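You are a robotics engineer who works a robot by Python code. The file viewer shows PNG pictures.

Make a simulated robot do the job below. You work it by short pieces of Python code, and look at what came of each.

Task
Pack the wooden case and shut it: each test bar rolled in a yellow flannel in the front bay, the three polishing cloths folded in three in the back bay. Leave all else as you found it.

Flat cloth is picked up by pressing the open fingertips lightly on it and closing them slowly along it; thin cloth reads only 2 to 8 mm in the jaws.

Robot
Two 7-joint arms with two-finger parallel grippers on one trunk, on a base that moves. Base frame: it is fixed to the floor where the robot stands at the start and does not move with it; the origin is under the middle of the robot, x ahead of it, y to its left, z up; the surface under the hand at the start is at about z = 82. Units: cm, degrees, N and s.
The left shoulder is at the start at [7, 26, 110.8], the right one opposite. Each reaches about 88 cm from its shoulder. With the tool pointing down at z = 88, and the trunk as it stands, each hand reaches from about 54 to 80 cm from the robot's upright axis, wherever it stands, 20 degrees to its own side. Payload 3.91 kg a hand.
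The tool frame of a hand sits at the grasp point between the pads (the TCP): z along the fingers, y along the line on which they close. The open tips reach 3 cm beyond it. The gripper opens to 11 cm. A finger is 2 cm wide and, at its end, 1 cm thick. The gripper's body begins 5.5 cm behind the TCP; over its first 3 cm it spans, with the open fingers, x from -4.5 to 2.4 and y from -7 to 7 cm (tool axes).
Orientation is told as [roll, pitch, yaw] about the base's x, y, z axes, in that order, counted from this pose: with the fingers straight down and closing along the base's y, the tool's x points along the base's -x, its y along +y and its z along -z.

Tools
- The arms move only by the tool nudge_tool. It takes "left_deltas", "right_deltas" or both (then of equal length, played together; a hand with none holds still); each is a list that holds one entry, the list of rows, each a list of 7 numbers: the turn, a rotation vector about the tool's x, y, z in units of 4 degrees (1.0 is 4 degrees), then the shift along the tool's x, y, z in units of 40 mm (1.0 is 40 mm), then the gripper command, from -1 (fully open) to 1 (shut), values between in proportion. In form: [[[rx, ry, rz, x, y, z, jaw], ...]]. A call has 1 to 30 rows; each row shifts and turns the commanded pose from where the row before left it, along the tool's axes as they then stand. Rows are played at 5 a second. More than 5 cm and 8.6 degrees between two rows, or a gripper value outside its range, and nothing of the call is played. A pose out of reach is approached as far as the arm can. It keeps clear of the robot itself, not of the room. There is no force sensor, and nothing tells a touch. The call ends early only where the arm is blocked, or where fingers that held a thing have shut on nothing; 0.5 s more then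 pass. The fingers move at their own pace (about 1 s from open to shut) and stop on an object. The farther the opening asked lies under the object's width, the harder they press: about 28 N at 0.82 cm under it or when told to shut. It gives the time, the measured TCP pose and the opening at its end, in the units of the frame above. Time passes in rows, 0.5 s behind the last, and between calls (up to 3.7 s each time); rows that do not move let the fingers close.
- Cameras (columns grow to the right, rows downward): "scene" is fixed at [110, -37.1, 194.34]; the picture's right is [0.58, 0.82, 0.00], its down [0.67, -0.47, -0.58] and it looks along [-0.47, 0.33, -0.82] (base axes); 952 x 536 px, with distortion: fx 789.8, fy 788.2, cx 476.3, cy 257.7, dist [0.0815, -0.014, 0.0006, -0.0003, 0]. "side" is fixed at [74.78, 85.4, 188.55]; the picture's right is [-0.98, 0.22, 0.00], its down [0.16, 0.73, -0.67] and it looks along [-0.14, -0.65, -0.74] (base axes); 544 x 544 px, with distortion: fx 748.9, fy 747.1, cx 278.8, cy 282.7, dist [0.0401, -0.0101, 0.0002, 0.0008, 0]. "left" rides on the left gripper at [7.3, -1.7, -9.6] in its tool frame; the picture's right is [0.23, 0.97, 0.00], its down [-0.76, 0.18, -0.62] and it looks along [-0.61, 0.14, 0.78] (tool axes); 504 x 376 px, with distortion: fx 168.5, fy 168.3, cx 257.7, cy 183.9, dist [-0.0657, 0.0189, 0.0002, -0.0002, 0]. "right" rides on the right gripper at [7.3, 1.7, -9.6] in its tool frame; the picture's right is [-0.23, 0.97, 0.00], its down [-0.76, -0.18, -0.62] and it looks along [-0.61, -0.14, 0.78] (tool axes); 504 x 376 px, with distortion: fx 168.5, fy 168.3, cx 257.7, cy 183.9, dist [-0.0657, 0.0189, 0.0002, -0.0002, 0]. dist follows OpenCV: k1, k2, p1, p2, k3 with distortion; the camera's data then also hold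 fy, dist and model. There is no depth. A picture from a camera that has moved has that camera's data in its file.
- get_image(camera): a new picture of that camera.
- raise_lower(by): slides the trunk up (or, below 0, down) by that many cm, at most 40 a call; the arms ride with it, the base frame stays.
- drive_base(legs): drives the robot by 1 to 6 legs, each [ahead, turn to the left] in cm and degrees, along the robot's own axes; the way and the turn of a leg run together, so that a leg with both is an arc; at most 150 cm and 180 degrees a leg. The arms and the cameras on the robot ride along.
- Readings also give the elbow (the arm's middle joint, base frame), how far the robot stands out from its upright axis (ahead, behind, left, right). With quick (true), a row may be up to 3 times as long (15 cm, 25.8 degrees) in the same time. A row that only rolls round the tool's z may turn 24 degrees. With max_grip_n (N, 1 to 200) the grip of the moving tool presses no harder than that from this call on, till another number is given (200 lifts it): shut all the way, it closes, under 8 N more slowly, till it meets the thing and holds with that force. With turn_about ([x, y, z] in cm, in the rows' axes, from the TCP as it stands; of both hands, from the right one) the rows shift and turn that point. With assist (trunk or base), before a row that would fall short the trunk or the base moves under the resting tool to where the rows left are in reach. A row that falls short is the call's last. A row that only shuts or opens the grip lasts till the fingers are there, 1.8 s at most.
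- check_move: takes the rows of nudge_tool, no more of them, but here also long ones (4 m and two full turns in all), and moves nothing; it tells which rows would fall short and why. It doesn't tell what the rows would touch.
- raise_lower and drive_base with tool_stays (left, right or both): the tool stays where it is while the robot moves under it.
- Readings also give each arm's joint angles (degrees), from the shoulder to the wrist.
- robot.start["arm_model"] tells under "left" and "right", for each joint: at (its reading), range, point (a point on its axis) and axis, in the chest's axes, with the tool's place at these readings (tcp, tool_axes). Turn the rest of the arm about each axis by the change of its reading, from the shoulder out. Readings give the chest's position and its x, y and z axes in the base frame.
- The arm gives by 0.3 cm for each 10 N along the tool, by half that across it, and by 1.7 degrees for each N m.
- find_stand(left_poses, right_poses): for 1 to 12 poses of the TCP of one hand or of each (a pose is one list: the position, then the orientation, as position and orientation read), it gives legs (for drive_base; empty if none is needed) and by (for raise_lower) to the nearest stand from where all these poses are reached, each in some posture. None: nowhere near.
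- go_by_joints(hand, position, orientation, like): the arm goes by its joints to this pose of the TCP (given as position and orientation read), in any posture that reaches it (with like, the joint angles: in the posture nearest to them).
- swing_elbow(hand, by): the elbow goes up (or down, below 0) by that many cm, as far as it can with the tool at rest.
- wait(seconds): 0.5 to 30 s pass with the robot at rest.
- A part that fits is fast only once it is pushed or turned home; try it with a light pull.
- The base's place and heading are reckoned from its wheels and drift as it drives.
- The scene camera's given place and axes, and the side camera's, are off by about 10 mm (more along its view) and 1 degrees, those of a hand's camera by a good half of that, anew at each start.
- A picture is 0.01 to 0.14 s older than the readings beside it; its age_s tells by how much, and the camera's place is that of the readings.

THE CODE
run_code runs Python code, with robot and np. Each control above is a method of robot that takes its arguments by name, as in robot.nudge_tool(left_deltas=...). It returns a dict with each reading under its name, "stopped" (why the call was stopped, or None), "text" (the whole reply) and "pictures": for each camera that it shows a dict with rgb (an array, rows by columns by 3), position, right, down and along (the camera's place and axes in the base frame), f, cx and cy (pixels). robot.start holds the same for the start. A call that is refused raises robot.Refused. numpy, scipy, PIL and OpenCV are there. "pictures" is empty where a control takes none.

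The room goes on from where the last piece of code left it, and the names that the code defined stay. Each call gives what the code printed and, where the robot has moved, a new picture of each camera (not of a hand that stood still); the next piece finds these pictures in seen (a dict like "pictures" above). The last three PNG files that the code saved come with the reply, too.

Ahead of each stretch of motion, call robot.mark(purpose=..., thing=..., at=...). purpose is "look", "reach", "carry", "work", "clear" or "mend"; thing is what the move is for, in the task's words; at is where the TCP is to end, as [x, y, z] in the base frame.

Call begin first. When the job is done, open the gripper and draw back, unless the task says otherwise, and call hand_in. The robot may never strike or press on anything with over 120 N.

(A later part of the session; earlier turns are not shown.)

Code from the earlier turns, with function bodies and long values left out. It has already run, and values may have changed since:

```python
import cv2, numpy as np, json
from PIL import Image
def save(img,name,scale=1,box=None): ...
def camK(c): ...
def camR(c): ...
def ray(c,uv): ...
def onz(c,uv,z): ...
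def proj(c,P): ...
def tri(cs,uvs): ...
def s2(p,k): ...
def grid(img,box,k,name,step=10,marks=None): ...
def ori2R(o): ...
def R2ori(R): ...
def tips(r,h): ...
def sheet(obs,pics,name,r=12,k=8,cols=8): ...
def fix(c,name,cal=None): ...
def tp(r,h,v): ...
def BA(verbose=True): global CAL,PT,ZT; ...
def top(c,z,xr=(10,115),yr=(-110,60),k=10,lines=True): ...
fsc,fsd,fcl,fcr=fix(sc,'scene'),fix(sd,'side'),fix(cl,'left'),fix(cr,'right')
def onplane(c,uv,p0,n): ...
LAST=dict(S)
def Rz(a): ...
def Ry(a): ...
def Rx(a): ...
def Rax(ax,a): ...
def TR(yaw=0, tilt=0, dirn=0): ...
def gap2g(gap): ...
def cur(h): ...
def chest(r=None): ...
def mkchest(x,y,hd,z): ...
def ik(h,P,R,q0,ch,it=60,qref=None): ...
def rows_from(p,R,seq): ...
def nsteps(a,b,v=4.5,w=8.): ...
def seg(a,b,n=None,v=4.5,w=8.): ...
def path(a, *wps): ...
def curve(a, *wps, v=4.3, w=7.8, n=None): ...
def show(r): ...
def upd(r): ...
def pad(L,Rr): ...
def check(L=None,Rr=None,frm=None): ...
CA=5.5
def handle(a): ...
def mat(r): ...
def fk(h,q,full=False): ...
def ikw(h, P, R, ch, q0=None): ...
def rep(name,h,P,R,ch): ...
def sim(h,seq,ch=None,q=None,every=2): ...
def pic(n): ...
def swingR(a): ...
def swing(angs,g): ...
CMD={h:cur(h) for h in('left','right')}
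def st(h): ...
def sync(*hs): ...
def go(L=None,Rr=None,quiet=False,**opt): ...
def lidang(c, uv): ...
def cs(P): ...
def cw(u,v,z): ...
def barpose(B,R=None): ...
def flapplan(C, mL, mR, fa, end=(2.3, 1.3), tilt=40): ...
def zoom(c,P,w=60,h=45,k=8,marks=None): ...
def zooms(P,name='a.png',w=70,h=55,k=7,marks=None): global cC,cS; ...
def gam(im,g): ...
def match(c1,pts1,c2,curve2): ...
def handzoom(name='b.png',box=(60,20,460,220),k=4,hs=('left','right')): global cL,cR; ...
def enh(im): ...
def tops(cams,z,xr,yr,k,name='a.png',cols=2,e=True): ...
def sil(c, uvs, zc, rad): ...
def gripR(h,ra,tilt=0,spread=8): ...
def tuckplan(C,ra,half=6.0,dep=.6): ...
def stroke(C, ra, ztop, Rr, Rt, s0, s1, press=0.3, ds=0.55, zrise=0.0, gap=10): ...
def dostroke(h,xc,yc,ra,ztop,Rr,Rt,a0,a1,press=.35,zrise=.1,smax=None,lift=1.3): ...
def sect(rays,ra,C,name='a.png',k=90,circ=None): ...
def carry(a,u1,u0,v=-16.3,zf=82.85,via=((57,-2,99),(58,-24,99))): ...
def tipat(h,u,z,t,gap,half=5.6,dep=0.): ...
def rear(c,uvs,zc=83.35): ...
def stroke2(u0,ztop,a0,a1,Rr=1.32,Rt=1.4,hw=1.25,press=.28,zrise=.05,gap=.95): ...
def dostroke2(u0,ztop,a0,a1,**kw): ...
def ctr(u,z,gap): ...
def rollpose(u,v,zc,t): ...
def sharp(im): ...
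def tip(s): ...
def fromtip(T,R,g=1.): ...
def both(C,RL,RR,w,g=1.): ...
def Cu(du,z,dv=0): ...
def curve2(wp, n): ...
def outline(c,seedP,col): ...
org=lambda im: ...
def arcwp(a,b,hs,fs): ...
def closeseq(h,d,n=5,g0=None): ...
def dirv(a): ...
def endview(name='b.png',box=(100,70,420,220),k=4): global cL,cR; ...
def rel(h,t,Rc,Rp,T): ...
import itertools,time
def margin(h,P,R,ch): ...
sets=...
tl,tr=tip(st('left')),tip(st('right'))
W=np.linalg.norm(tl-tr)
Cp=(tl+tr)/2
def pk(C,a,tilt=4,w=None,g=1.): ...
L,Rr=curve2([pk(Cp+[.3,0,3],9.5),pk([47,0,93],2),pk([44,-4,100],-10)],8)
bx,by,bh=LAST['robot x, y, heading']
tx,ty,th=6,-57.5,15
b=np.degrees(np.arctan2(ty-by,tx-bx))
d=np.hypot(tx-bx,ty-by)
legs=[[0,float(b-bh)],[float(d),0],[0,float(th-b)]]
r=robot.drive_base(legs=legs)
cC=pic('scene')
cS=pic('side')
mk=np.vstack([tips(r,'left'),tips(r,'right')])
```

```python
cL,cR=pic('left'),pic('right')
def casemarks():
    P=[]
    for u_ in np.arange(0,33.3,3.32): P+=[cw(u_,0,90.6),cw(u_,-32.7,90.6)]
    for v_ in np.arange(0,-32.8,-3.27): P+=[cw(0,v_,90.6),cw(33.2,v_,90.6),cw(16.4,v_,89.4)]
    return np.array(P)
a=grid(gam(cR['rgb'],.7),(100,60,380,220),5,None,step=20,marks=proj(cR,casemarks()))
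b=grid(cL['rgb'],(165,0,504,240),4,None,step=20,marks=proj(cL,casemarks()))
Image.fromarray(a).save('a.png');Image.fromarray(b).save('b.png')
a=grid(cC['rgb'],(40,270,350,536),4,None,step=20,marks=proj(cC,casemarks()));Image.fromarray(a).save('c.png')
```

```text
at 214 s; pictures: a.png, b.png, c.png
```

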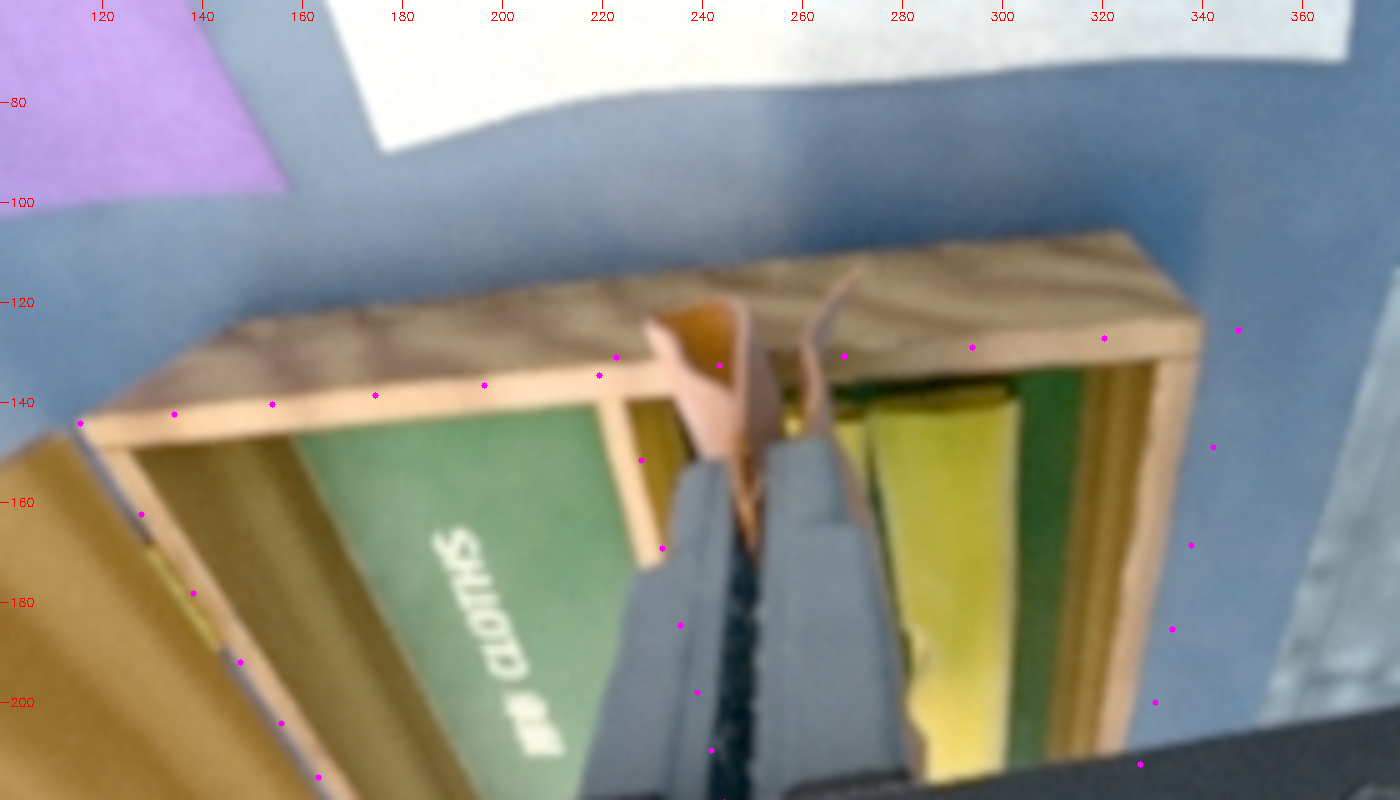

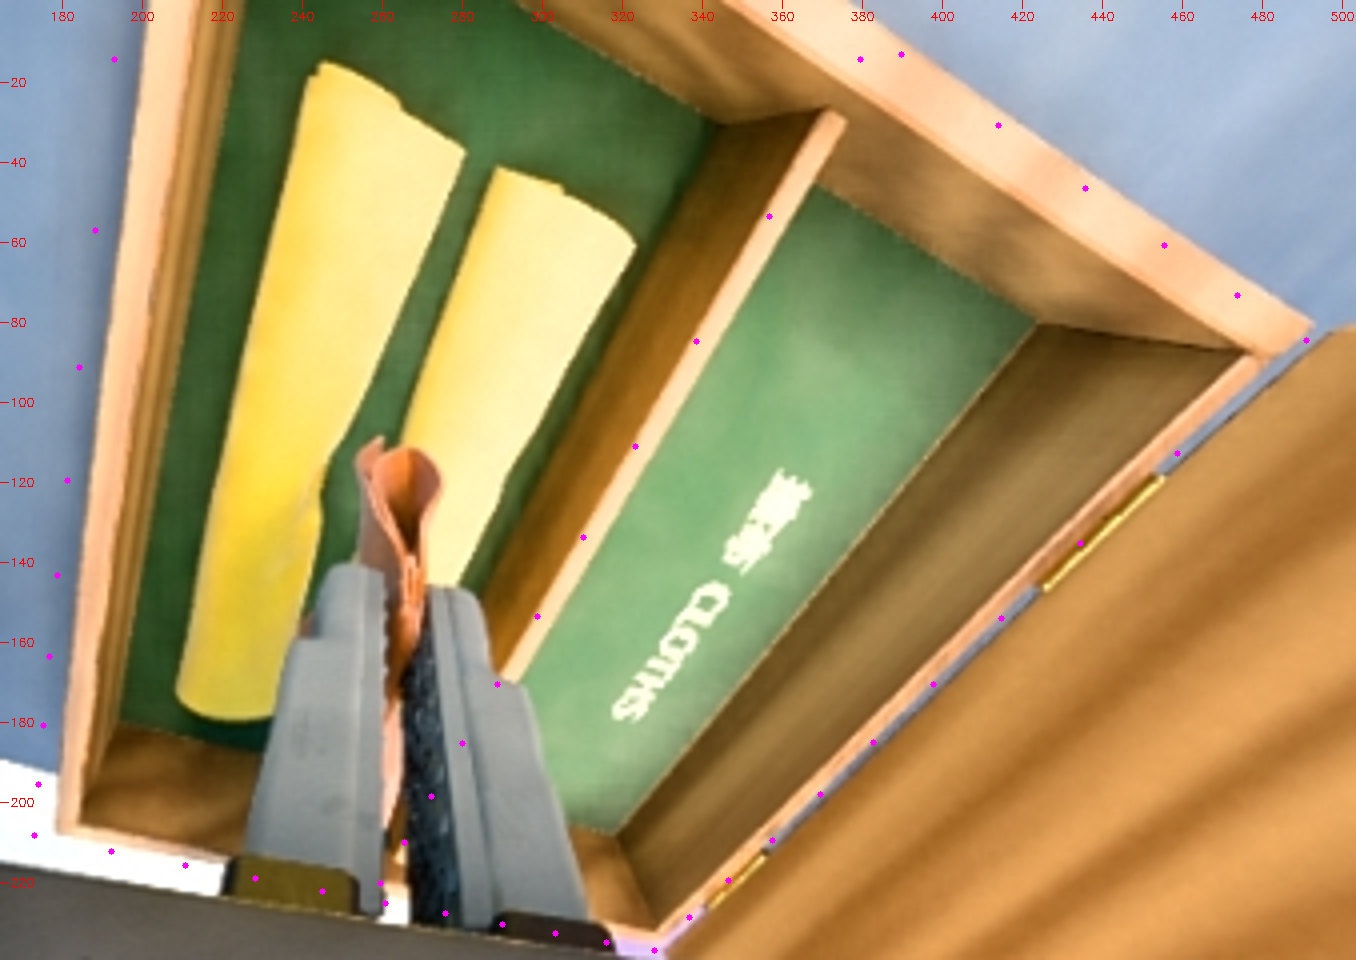

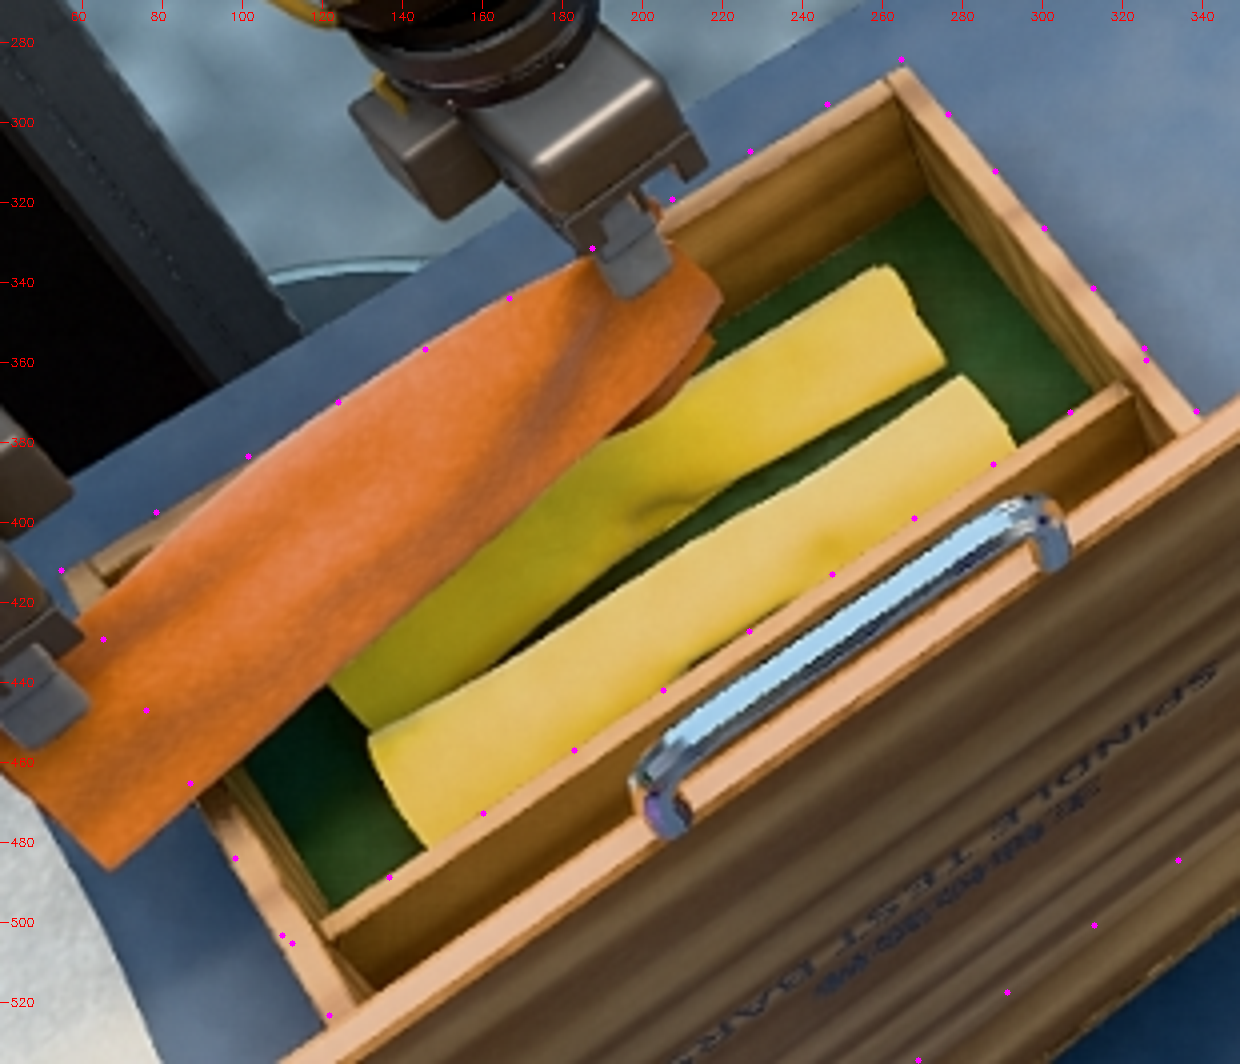

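```python
print('R rim',cs(onz(cR,[(340,122.5),(114.5,144.5),(126,149.5),(330.5,131.5)],90.6)).round(2))
print('L rim',cs(onz(cL,[(492.5,80),(178.5,207),(477,87.5)],90.6)).round(2))
print('L div',cs(onz(cL,[(370.5,26.5),(376,30),(294,170)],89.4)).round(2),'R div',cs(onz(cR,[(219,139),(224.5,139)],89.4)).round(2))
print('L floor',cs(onz(cL,[(424,80),(319,207),(368,45)],83.05)).round(2),'R floor',cs(onz(cR,[(158,147)],83.05)).round(2))
print('scene',cs(onz(cC,[(265.5,286),(55,412.5)],90.6)).round(2),cs(onz(cC,[(320,366),(322.5,368.5),(120,501),(122,504)],89.4)).round(2))
print('packet bottom',tri([cC,cS],[(67,487),(240.5,83.5)]),cs(tip(cur('left'))),cs(tip(cur('right'))))
```

```text
R rim [[  0.98 -33.16  90.6 ]
 [ 33.44 -32.67  90.6 ]
 [ 32.02 -31.69  90.6 ]
 [  1.97 -32.05  90.6 ]]
L rim [[ 32.75   0.31  90.6 ]
 [  0.86 -32.02  90.6 ]
 [ 31.97  -0.7   90.6 ]]
L div [[ 16.2   -0.99  89.4 ]
 [ 16.94  -0.98  89.4 ]
 [ 17.14 -19.26  89.4 ]] R div [[ 17.25 -31.56  89.4 ]
 [ 16.44 -31.49  89.4 ]]
L floor [[ 32.26  -0.63  83.05]
 [ 32.42 -30.86  83.05]
 [ 20.52  -0.72  83.05]] R floor [[ 32.61 -28.28  83.05]]
scene [[  0.31  -0.1   90.6 ]
 [  0.07 -32.72  90.6 ]] [[ 16.7   -1.27  89.4 ]
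 [ 17.28  -1.22  89.4 ]
 [ 16.48 -31.76  89.4 ]
 [ 17.01 -31.74  89.4 ]]
packet bottom (array([ 52.92, -57.05,  94.4 ]), array([0.03, 0.03])) [  8.31 -13.1  100.01] [ 11.05 -33.77  99.85]
at 214 s; pictures: none, as the robot has not moved
```

```python
W=20.85
wp=[pk(cw(17,-19,99.5),9,14),pk(cw(26.5,-16.5,97.5),CA,23),pk(cw(29.2,-16.45,92.5),CA,25),pk(cw(29.2,-16.45,89.8),CA,25),pk(cw(27.2,-16.45,87.4),CA,22),pk(cw(25,-16.45,85.4),CA,18),pk(cw(23.4,-16.45,84.3),CA,15)]
L,Rr=curve2(wp[:4],9)
a0,b0=st('left'),st('right')
CMDs=dict(CMD);CMD['left'],CMD['right']=L[-1][:2],Rr[-1][:2];L2,R2=curve2(wp[4:],5);CMD.update(CMDs)
L+=L2;Rr+=R2
def lidclear(seq):
    m=99
    for P,R,g in seq:
        pts=[P+R@np.array([x,y,z]) for x in(-4.5,2.4) for y in(-7,7) for z in(-5.5,-11)]+[P+R@np.array([x,y,z]) for x in(5,9.8) for y in(-4,4) for z in(-8,-12)]+[P+R@np.array([6*np.cos(a),6*np.sin(a),z]) for a in np.arange(0,6.3,.5) for z in(-18,-26,-32)]
        q=cs(np.array(pts));ok=(q[:,1]<1)&(q[:,1]>-33.7)&(q[:,2]<128)
        if ok.any(): m=min(m,(33.3+(q[ok,2]-91)*.125-q[ok,0]).min())
    return round(m,1)
print(lidclear(L),lidclear(Rr))
sim('left',L,every=6);sim('right',Rr,every=6)
r=check(L,Rr)
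def topcase(c,z,k=22,ur=(14,36),vr=(-35,2)):
    c=dict(c);Rm=Rz(CA).T
    c['position']=cs(c['position']);
    for n in('right','down','along'): c[n]=Rm@np.array(c[n])
    return top(c,z,ur,vr,k)
if 'every row' in r['text'] and min(lidclear(L),lidclear(Rr))>1:
    robot.mark(purpose='carry',thing='orange polishing cloth',at=[float(x) for x in Rr[-1][0]])
    r=go(L,Rr,quiet=True);endview();zooms(cw(24,-16,84),'a.png',w=70,h=75,k=5)
```

```text
2.5 2.5
1 [ 47.97 -33.48 102.91] err 0.0 m 20 [ 106   19 -117  119  -64   -4   95] [ 39. -14. 140.]
7 [ 63.45 -26.66  98.88] err 0.0 m 27 [  93   24 -111   90  -57  -17   56] [ 38. -11. 132.]
13 [ 60.66 -26.92  88.06] err 0.0 m 26 [  77   24 -103   81  -58  -22   46] [ 38. -12. 122.]
14 [ 59.45 -27.03  87.2 ] err 0.0 m 25 [  76   23 -103   81  -59  -21   46] [ 38. -12. 122.]
1 [ 52.16 -53.9  102.77] err 0.0 m 19 [ 106    6 -115  113  -65   -1  107] [ 55. -75. 140.]
7 [ 65.43 -47.41  98.88] err 0.0 m 19 [  97   -2 -118   82  -65  -13   93] [ 55. -69. 134.]
13 [ 62.66 -47.67  88.06] err 0.0 m 19 [  80   -1 -110   72  -65  -21   82] [ 54. -70. 123.]
14 [ 61.45 -47.79  87.2 ] err 0.0 m 18 [  79   -1 -110   72  -66  -19   82] [ 54. -70. 122.]
every row is in reach
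left miss [-0.03 -0.09  0.08] 0.2 gap 0.65
right miss [-0.01  0.03  0.09] 0.3 gap 0.34
at 218 s; pictures: scene, right, left, side, b.png, a.png
```

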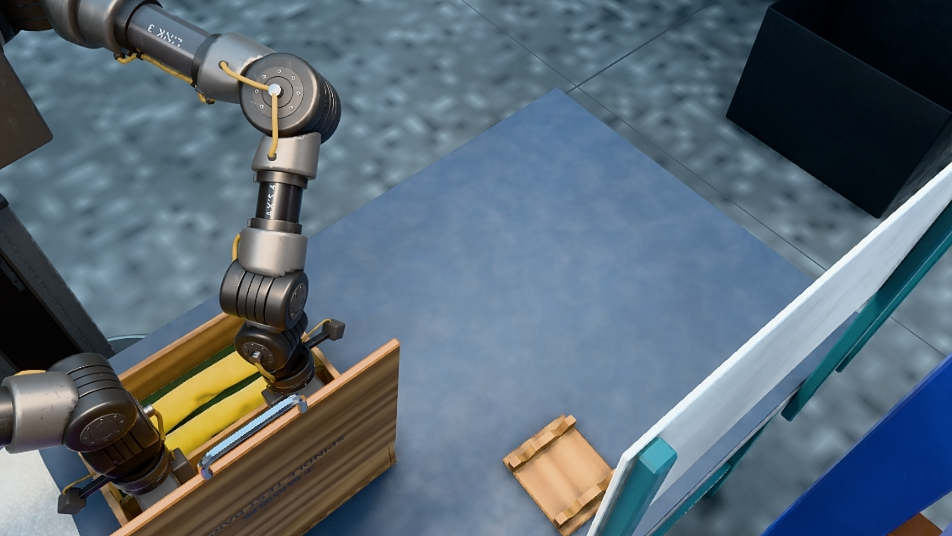

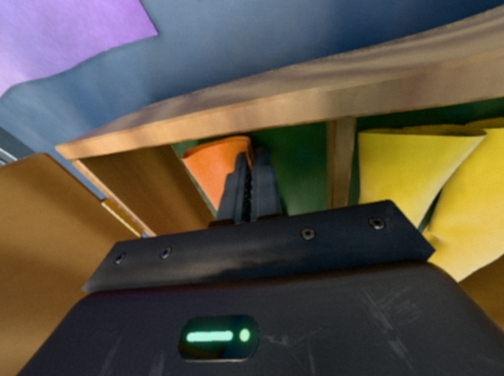

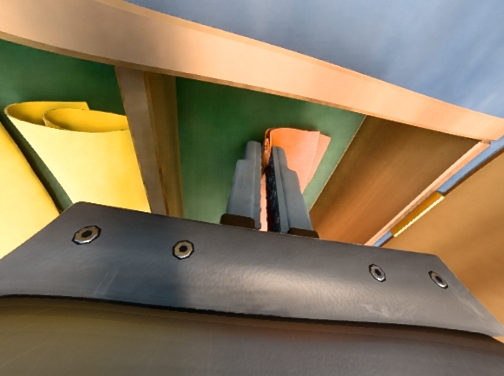

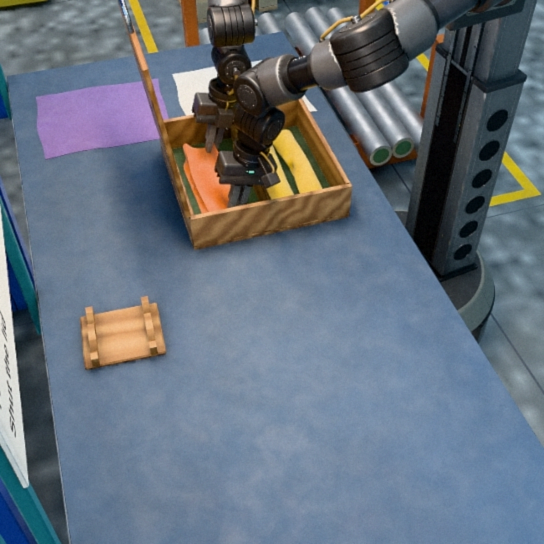

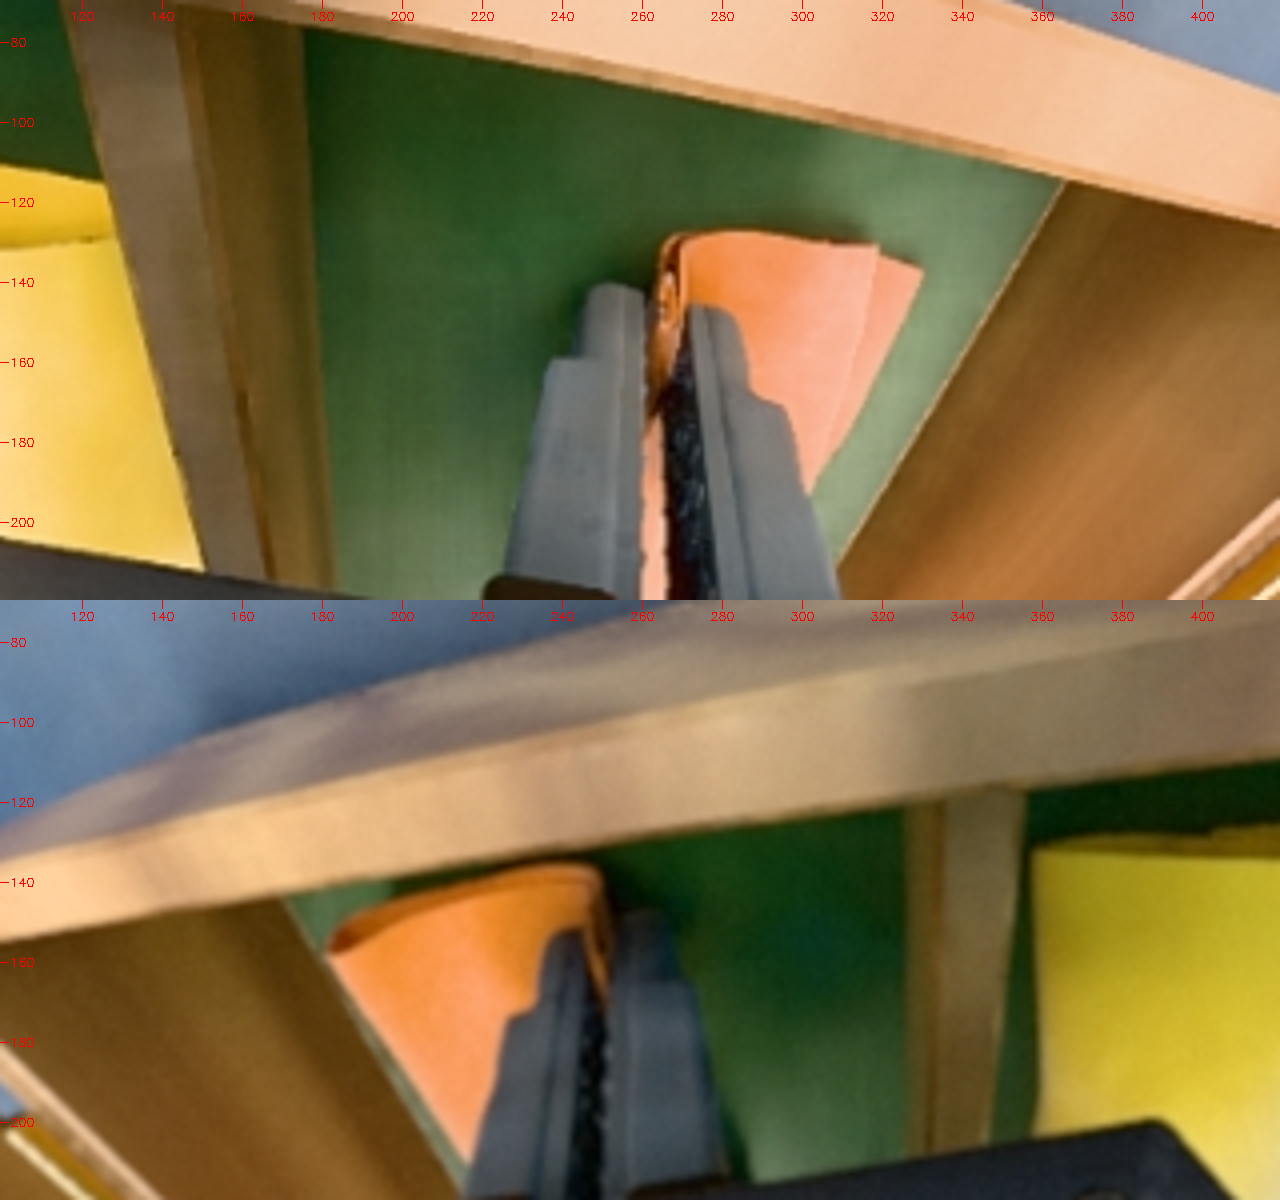

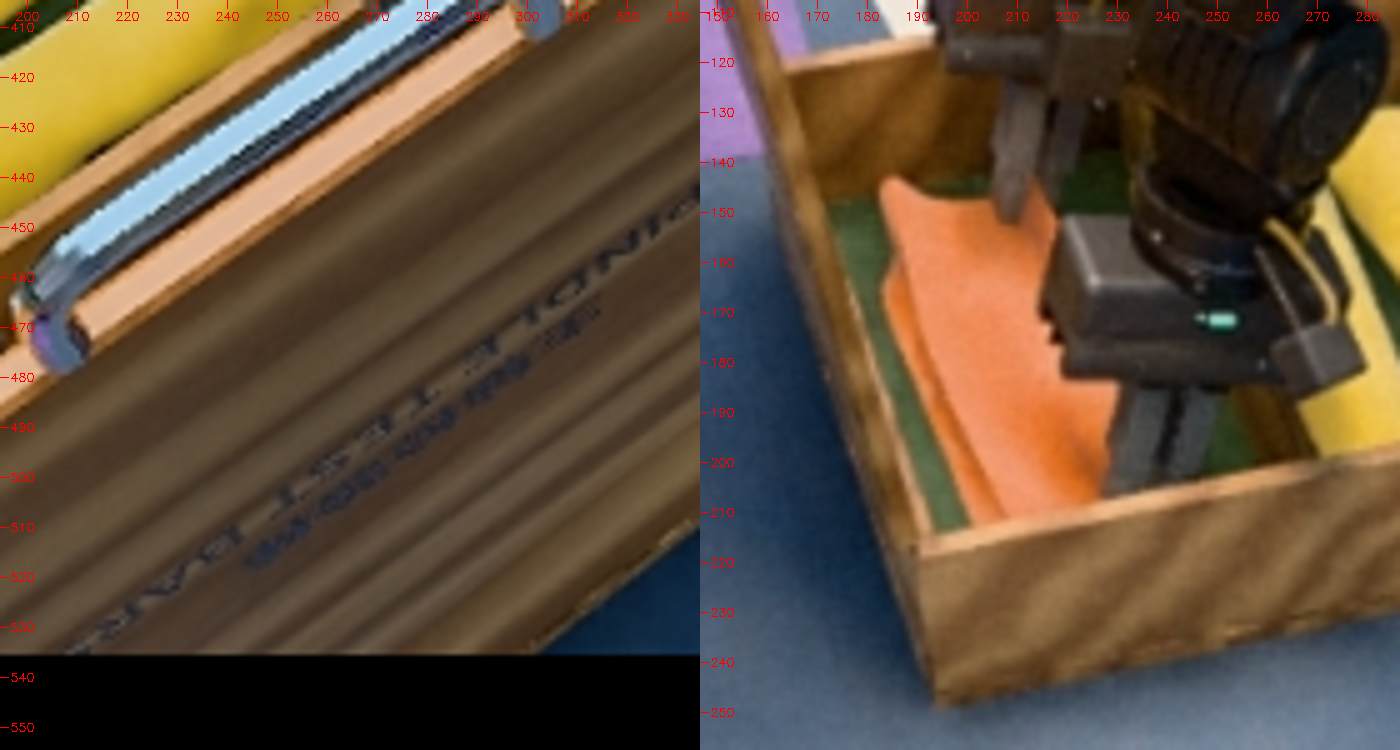

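```python
def avgpic(n,k=6):
    cs_=[pic(n) for i in range(k)];c=cs_[0];c['rgb']=np.mean([x['rgb'] for x in cs_],0).astype('u1');return c
cR=avgpic('right');cS=avgpic('side');cL=avgpic('left')
a=grid(gam(cR['rgb'],.8),(170,120,275,200),9,None);b=grid(cS['rgb'],(170,135,240,215),9,None)
Image.fromarray(np.hstack([a,b])).save('a.png')
Image.fromarray(np.hstack([topcase(c,83.3) for c in(cS,cL,cR)])).save('b.png')
print(cs(onz(cS,[(183,166),(186,158),(192,190),(201,211)],83.2)).round(1), cs(tri([cS,cR],[(183,144),(181,157)])[0]))
```

```text
[[ 29.6 -24.9  83.2]
 [ 28.4 -27.4  83.2]
 [ 29.5 -16.5  83.2]
 [ 29.2  -9.5  83.2]] [ 28.55 -28.79  86.15]
at 218 s; pictures: a.png
```

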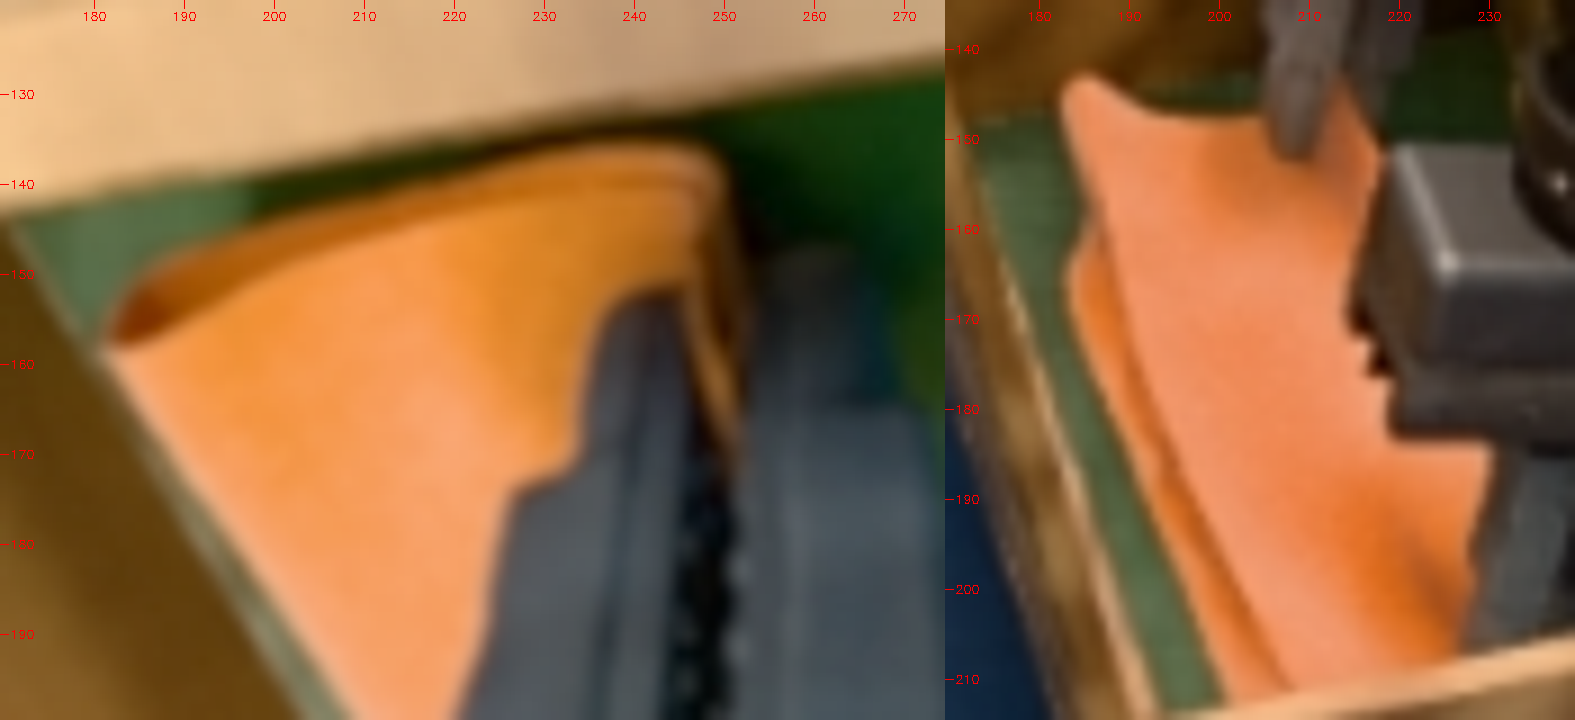

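```python
vl,vr=-16.45+W/2,-16.45-W/2
wp=[(fromtip(cw(22.6,vl,84.6),TR(CA-90,13,CA)),fromtip(cw(22.2,vr,85.0),TR(CA+90,13,CA))),(fromtip(cw(21.9,vl,84.5),TR(CA-90,10,CA)),fromtip(cw(20.7,vr+.05,84.9),TR(CA+90,10,CA)))]
L,Rr=curve2(wp,3)
r=go(L,Rr,quiet=True)
cR=avgpic('right');cS=avgpic('side');cL=avgpic('left')
a=grid(gam(cR['rgb'],.8),(170,120,275,200),9,None);b=grid(cS['rgb'],(170,135,240,215),9,None)
Image.fromarray(np.hstack([a,b])).save('a.png')
```

```text
left miss [ 0.02 -0.05  0.07] 0.0 gap 0.62
right miss [-0.01 -0.02 -0.  ] 0.1 gap 0.34
at 219 s; pictures: scene, right, left, side, a.png
```

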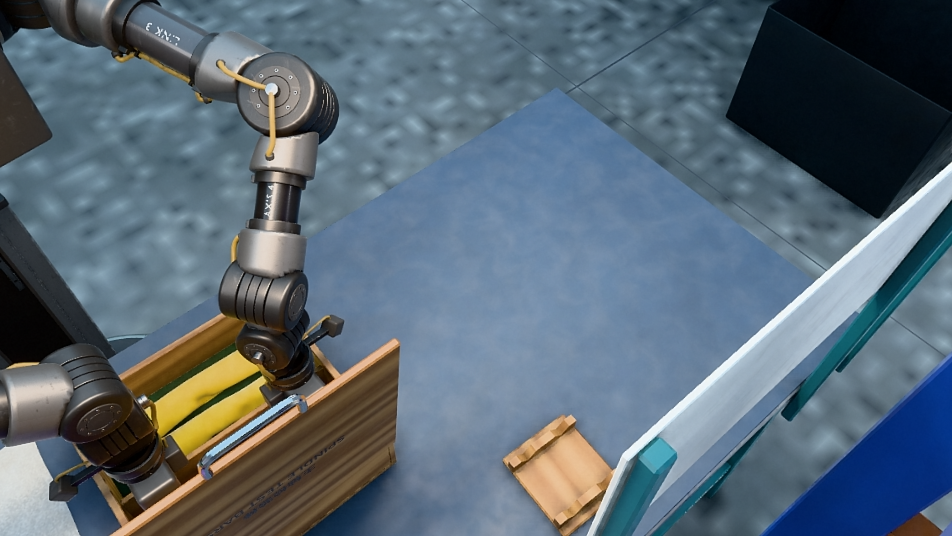

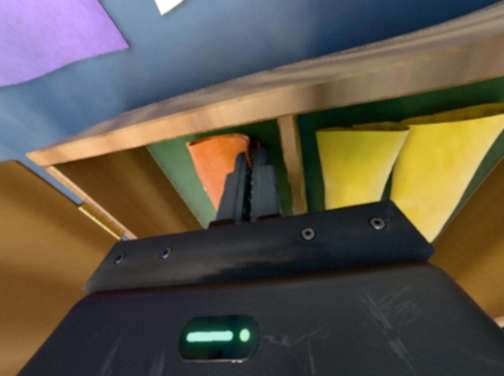

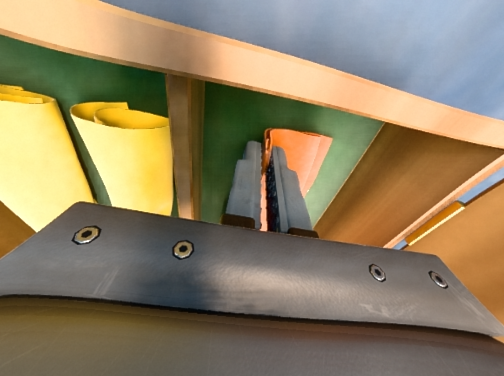

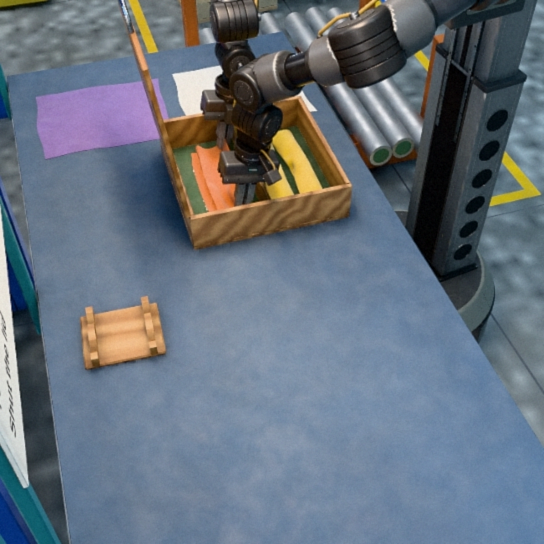

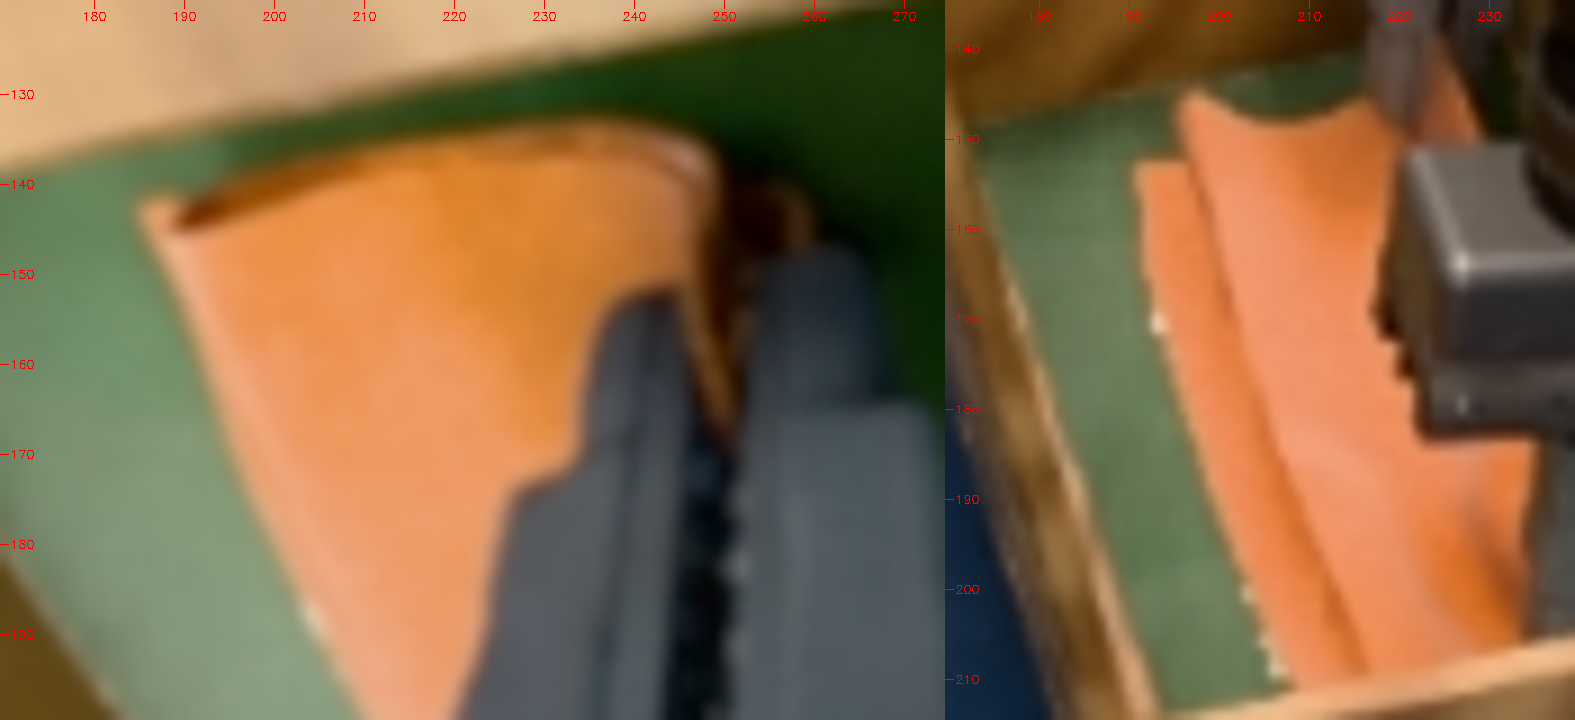

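```python
def pr(uL,uR,z,t,g): return fromtip(cw(uL,vl,z),TR(CA-90,t,CA),g),fromtip(cw(uR,vr,z),TR(CA+90,t,CA),g)
def seq2(*ws):
    return path(st('left'),*[w[0][0]+(w[1],) for w in ws]),path(st('right'),*[w[0][1]+(w[1],) for w in ws])
g=gap2g(2.6)
L,Rr=seq2((pr(22.5,22.2,83.9,8,1.),2),(pr(22.2,21.9,83.9,7,gap2g(1.6)),1),(pr(21.6,21.3,84.1,6,g),2),(pr(21.1,21.0,86.3,5,g),2),(pr(20.8,20.8,90,4,g),1),(pr(20,20,94,4,g),1))
robot.mark(purpose='clear',thing='orange polishing cloth',at=[float(x) for x in Rr[-1][0]])
r=go(L,Rr,quiet=True)
cR=avgpic('right');cS=avgpic('side');cL=avgpic('left')
Image.fromarray(np.vstack([grid(gam(c['rgb'],.85),(150,50,390,230),5,None,step=20) for c in(cL,cR)])).save('b.png')
grid(cS['rgb'],(165,115,275,225),8,'a.png')
```

```text
left miss [-0.12 -0.07  0.02] 0.1 gap 2.63
right miss [-0.08 -0.04  0.11] 0.1 gap 2.63
at 222 s; pictures: scene, right, left, side, b.png, a.png
```

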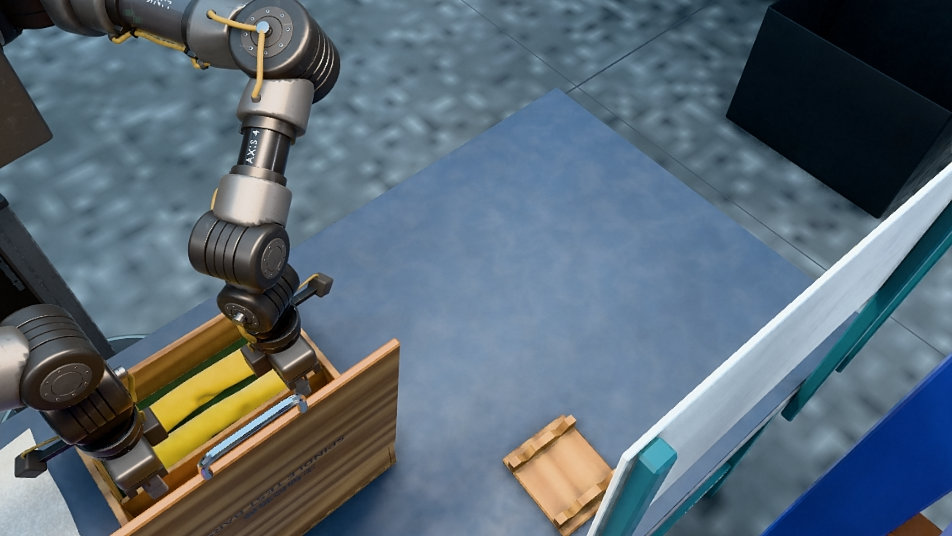

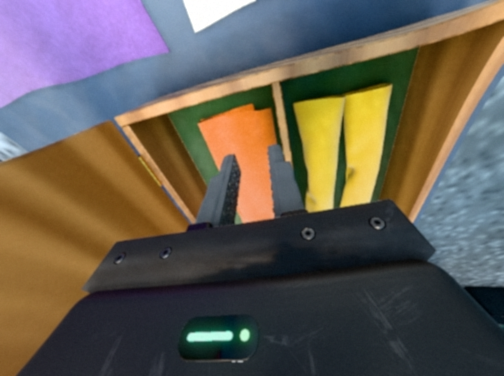

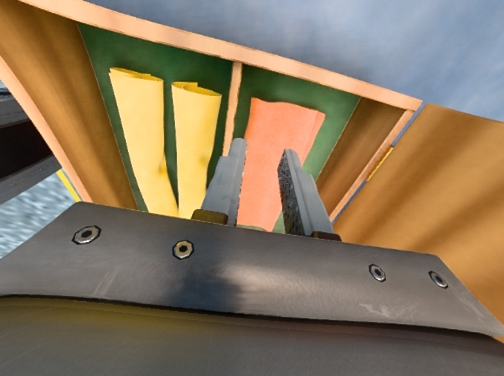

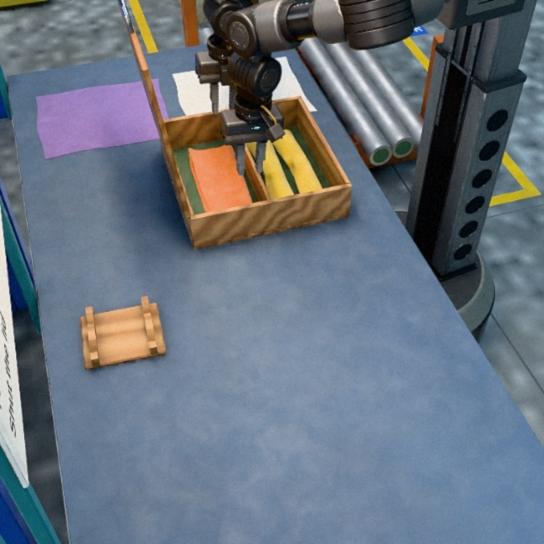

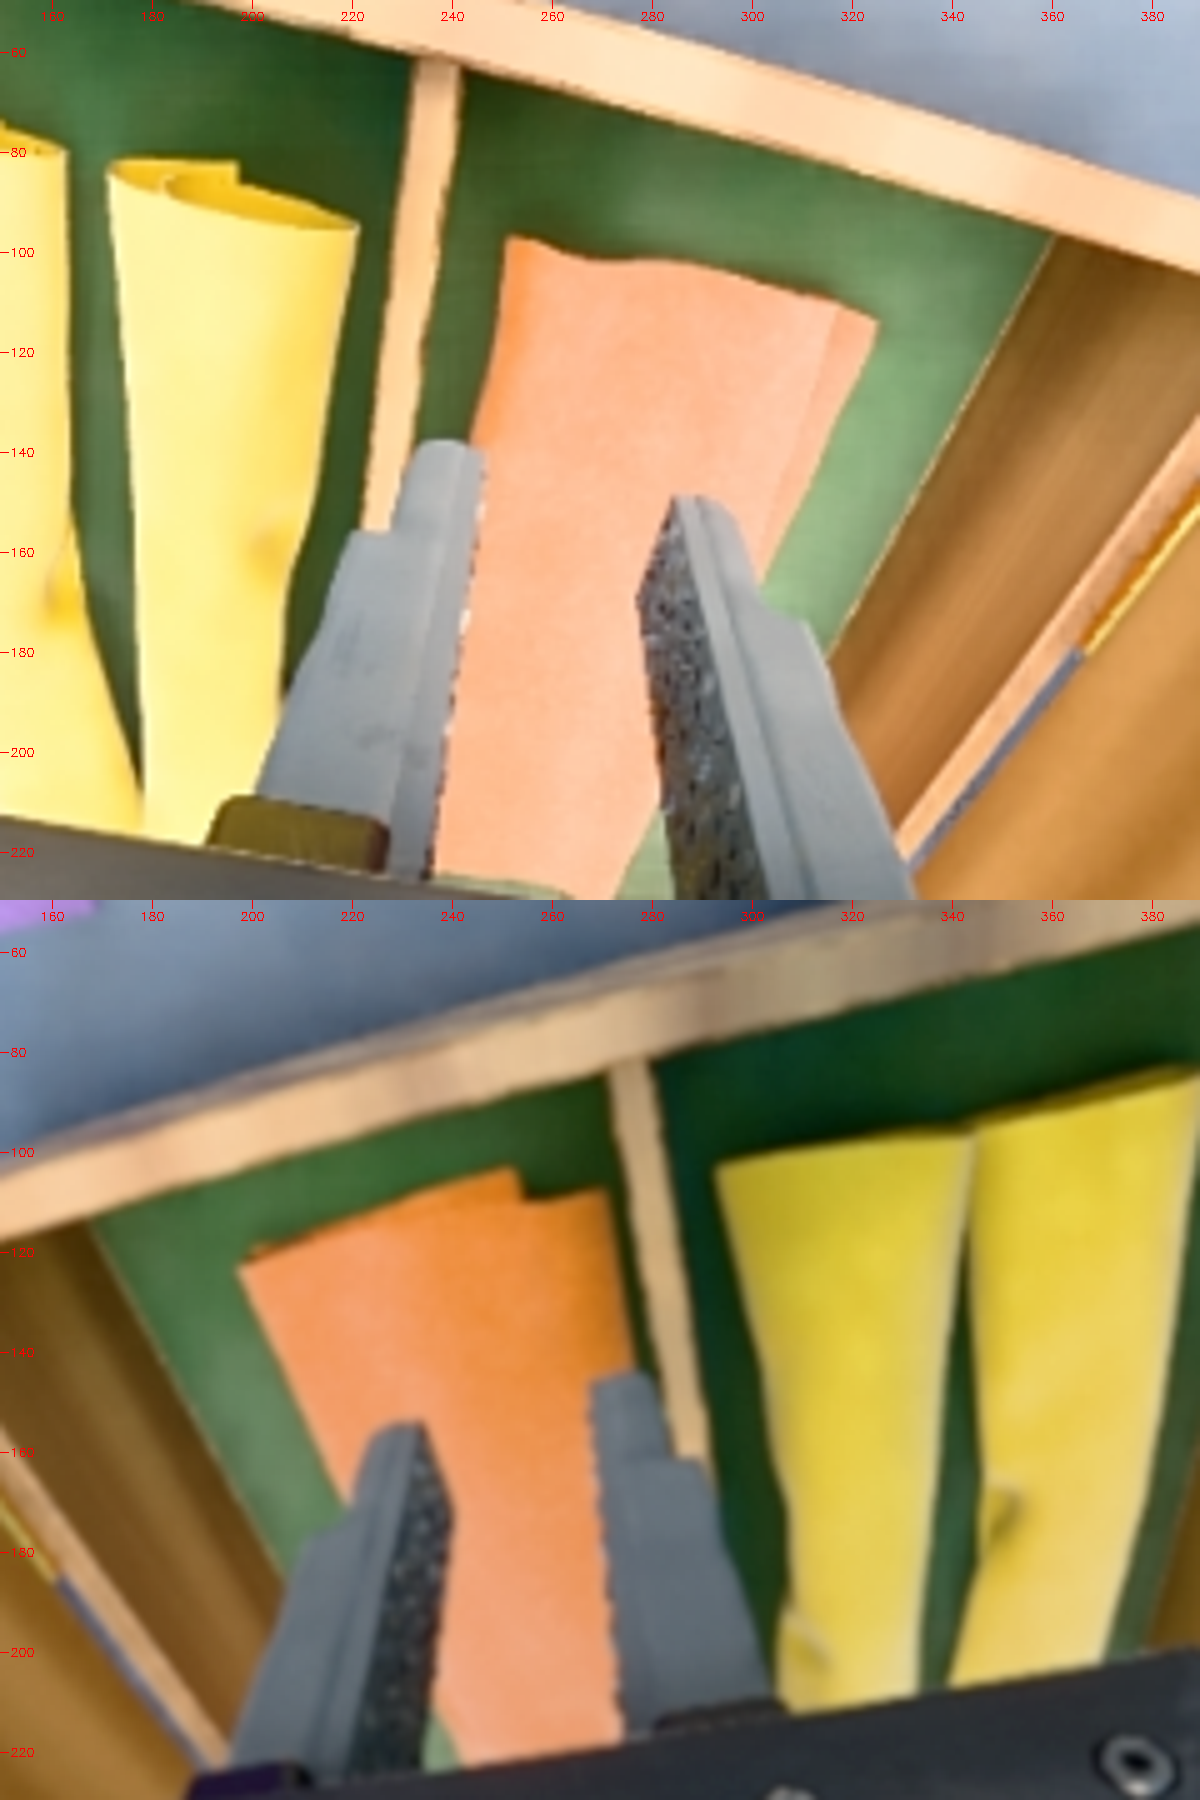

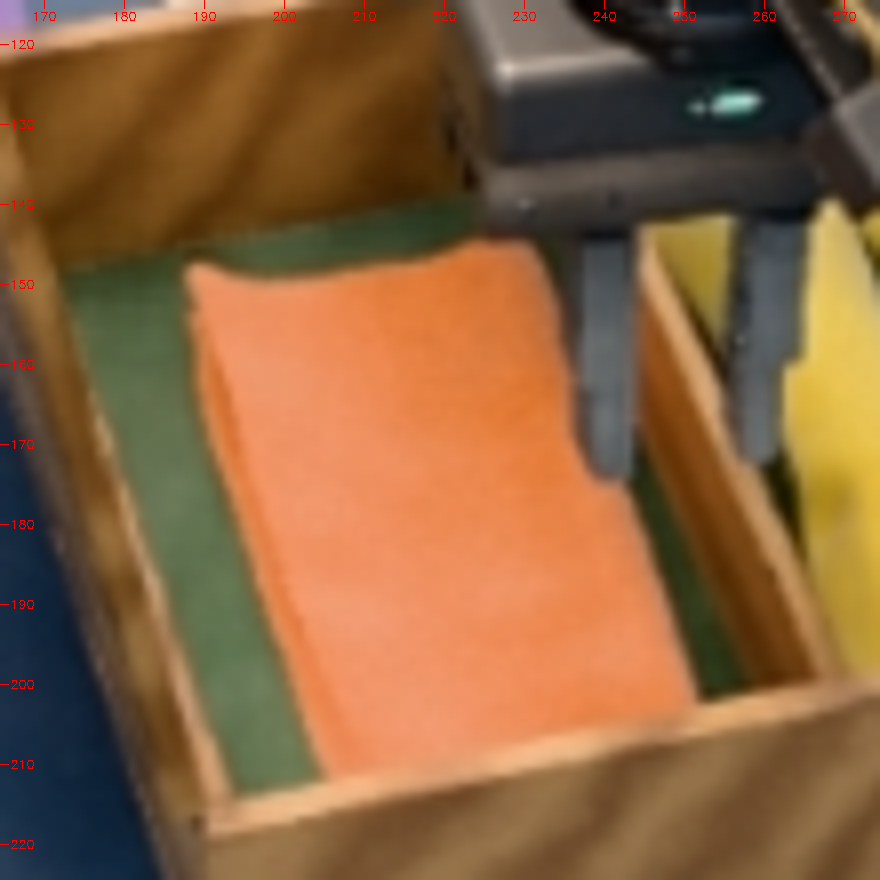

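```python
bx,by,bh=LAST['robot x, y, heading']
sets={
'farpinch':[('left',[63.8,-63,85],TR(CA-180,-5,CA)),('right',[65.3,-81.5,85],TR(CA-180,-5,CA))],
'release':[('left',[45,-65.5,85],TR(CA-180,42,CA)),('right',[46.5,-81.5,85],TR(CA-180,42,CA))],
'hinge1':[('left',[54.5,-61.5,85],TR(CA-90,-5,CA)),('right',[56.5,-83.5,85],TR(CA+90,-5,CA))],
'roll':[('left',[35.5,-62.5,86],TR(CA-90,10,CA)),('right',[37.5,-84.5,86],TR(CA+90,10,CA))],
'pnear':[('left',[69,-62.5,85],TR(CA-180,30,CA)),('right',[69.5,-80,85],TR(CA-180,30,CA))],
'pdrag':[('left',[36,-65,87],TR(CA-180,5,CA)),('right',[37,-81,87],TR(CA-180,5,CA))],
'prel':[('left',[53,-65,85],TR(CA-180,-20,CA)),('right',[54,-81,85],TR(CA-180,-20,CA))],
'proll':[('left',[62,-61,86],TR(CA-90,-3,CA)),('right',[63.5,-82.7,86],TR(CA+90,-3,CA))]}
for hd in(-16,-12,-8,-4):
    ch=mkchest(bx,by,hd,130.8);print(hd,{k:[int(margin(h,P,R,ch)) for h,P,R in v] for k,v in sets.items()})
ch=mkchest(bx,by,-10,130.8)
for k in('release','roll'):
    for h,P,R in sets[k]:
        q,e,m,pts=ikw(h,P,R,ch,{'left':[85,22,-120,100,-64,-10,90],'right':[85,10,-118,90,-64,0,70]}[h]);print(k,h,q.round(),pts[3].round())
tops([fsd],82.1,(28,105),(-95,-50),12,'a.png',cols=1,e=False)
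```

```text
-16 {'farpinch': [22, -9], 'release': [-8, 26], 'hinge1': [21, 19], 'roll': [9, 20], 'pnear': [23, 25], 'pdrag': [13, 19], 'prel': [23, 11], 'proll': [21, 10]}
-12 {'farpinch': [21, 5], 'release': [-9, 23], 'hinge1': [21, 19], 'roll': [8, 19], 'pnear': [24, 31], 'pdrag': [11, 19], 'prel': [22, 15], 'proll': [20, 18]}
-8 {'farpinch': [16, 19], 'release': [-9, 21], 'hinge1': [20, 20], 'roll': [6, 16], 'pnear': [22, 36], 'pdrag': [8, 16], 'prel': [18, 17], 'proll': [19, 19]}
-4 {'farpinch': [6, 20], 'release': [-10, -21], 'hinge1': [19, 20], 'roll': [5, 13], 'pnear': [17, 36], 'pdrag': [6, 13], 'prel': [11, 17], 'proll': [16, 20]}
release left [  76.  -22. -143.   98.  -83.  -37.   75.] [ 47. -56. 120.]
release right [  61.   34. -125.  119.   16.  -70.  -90.] [  33. -110.  113.]
roll left [  80.  -15. -126.  116.  -73.  -29.  149.] [ 50. -53. 123.]
roll right [  76.   27. -120.  126.  -64.  -41.   79.] [  39. -107.  121.]
at 222 s; pictures: a.png
```

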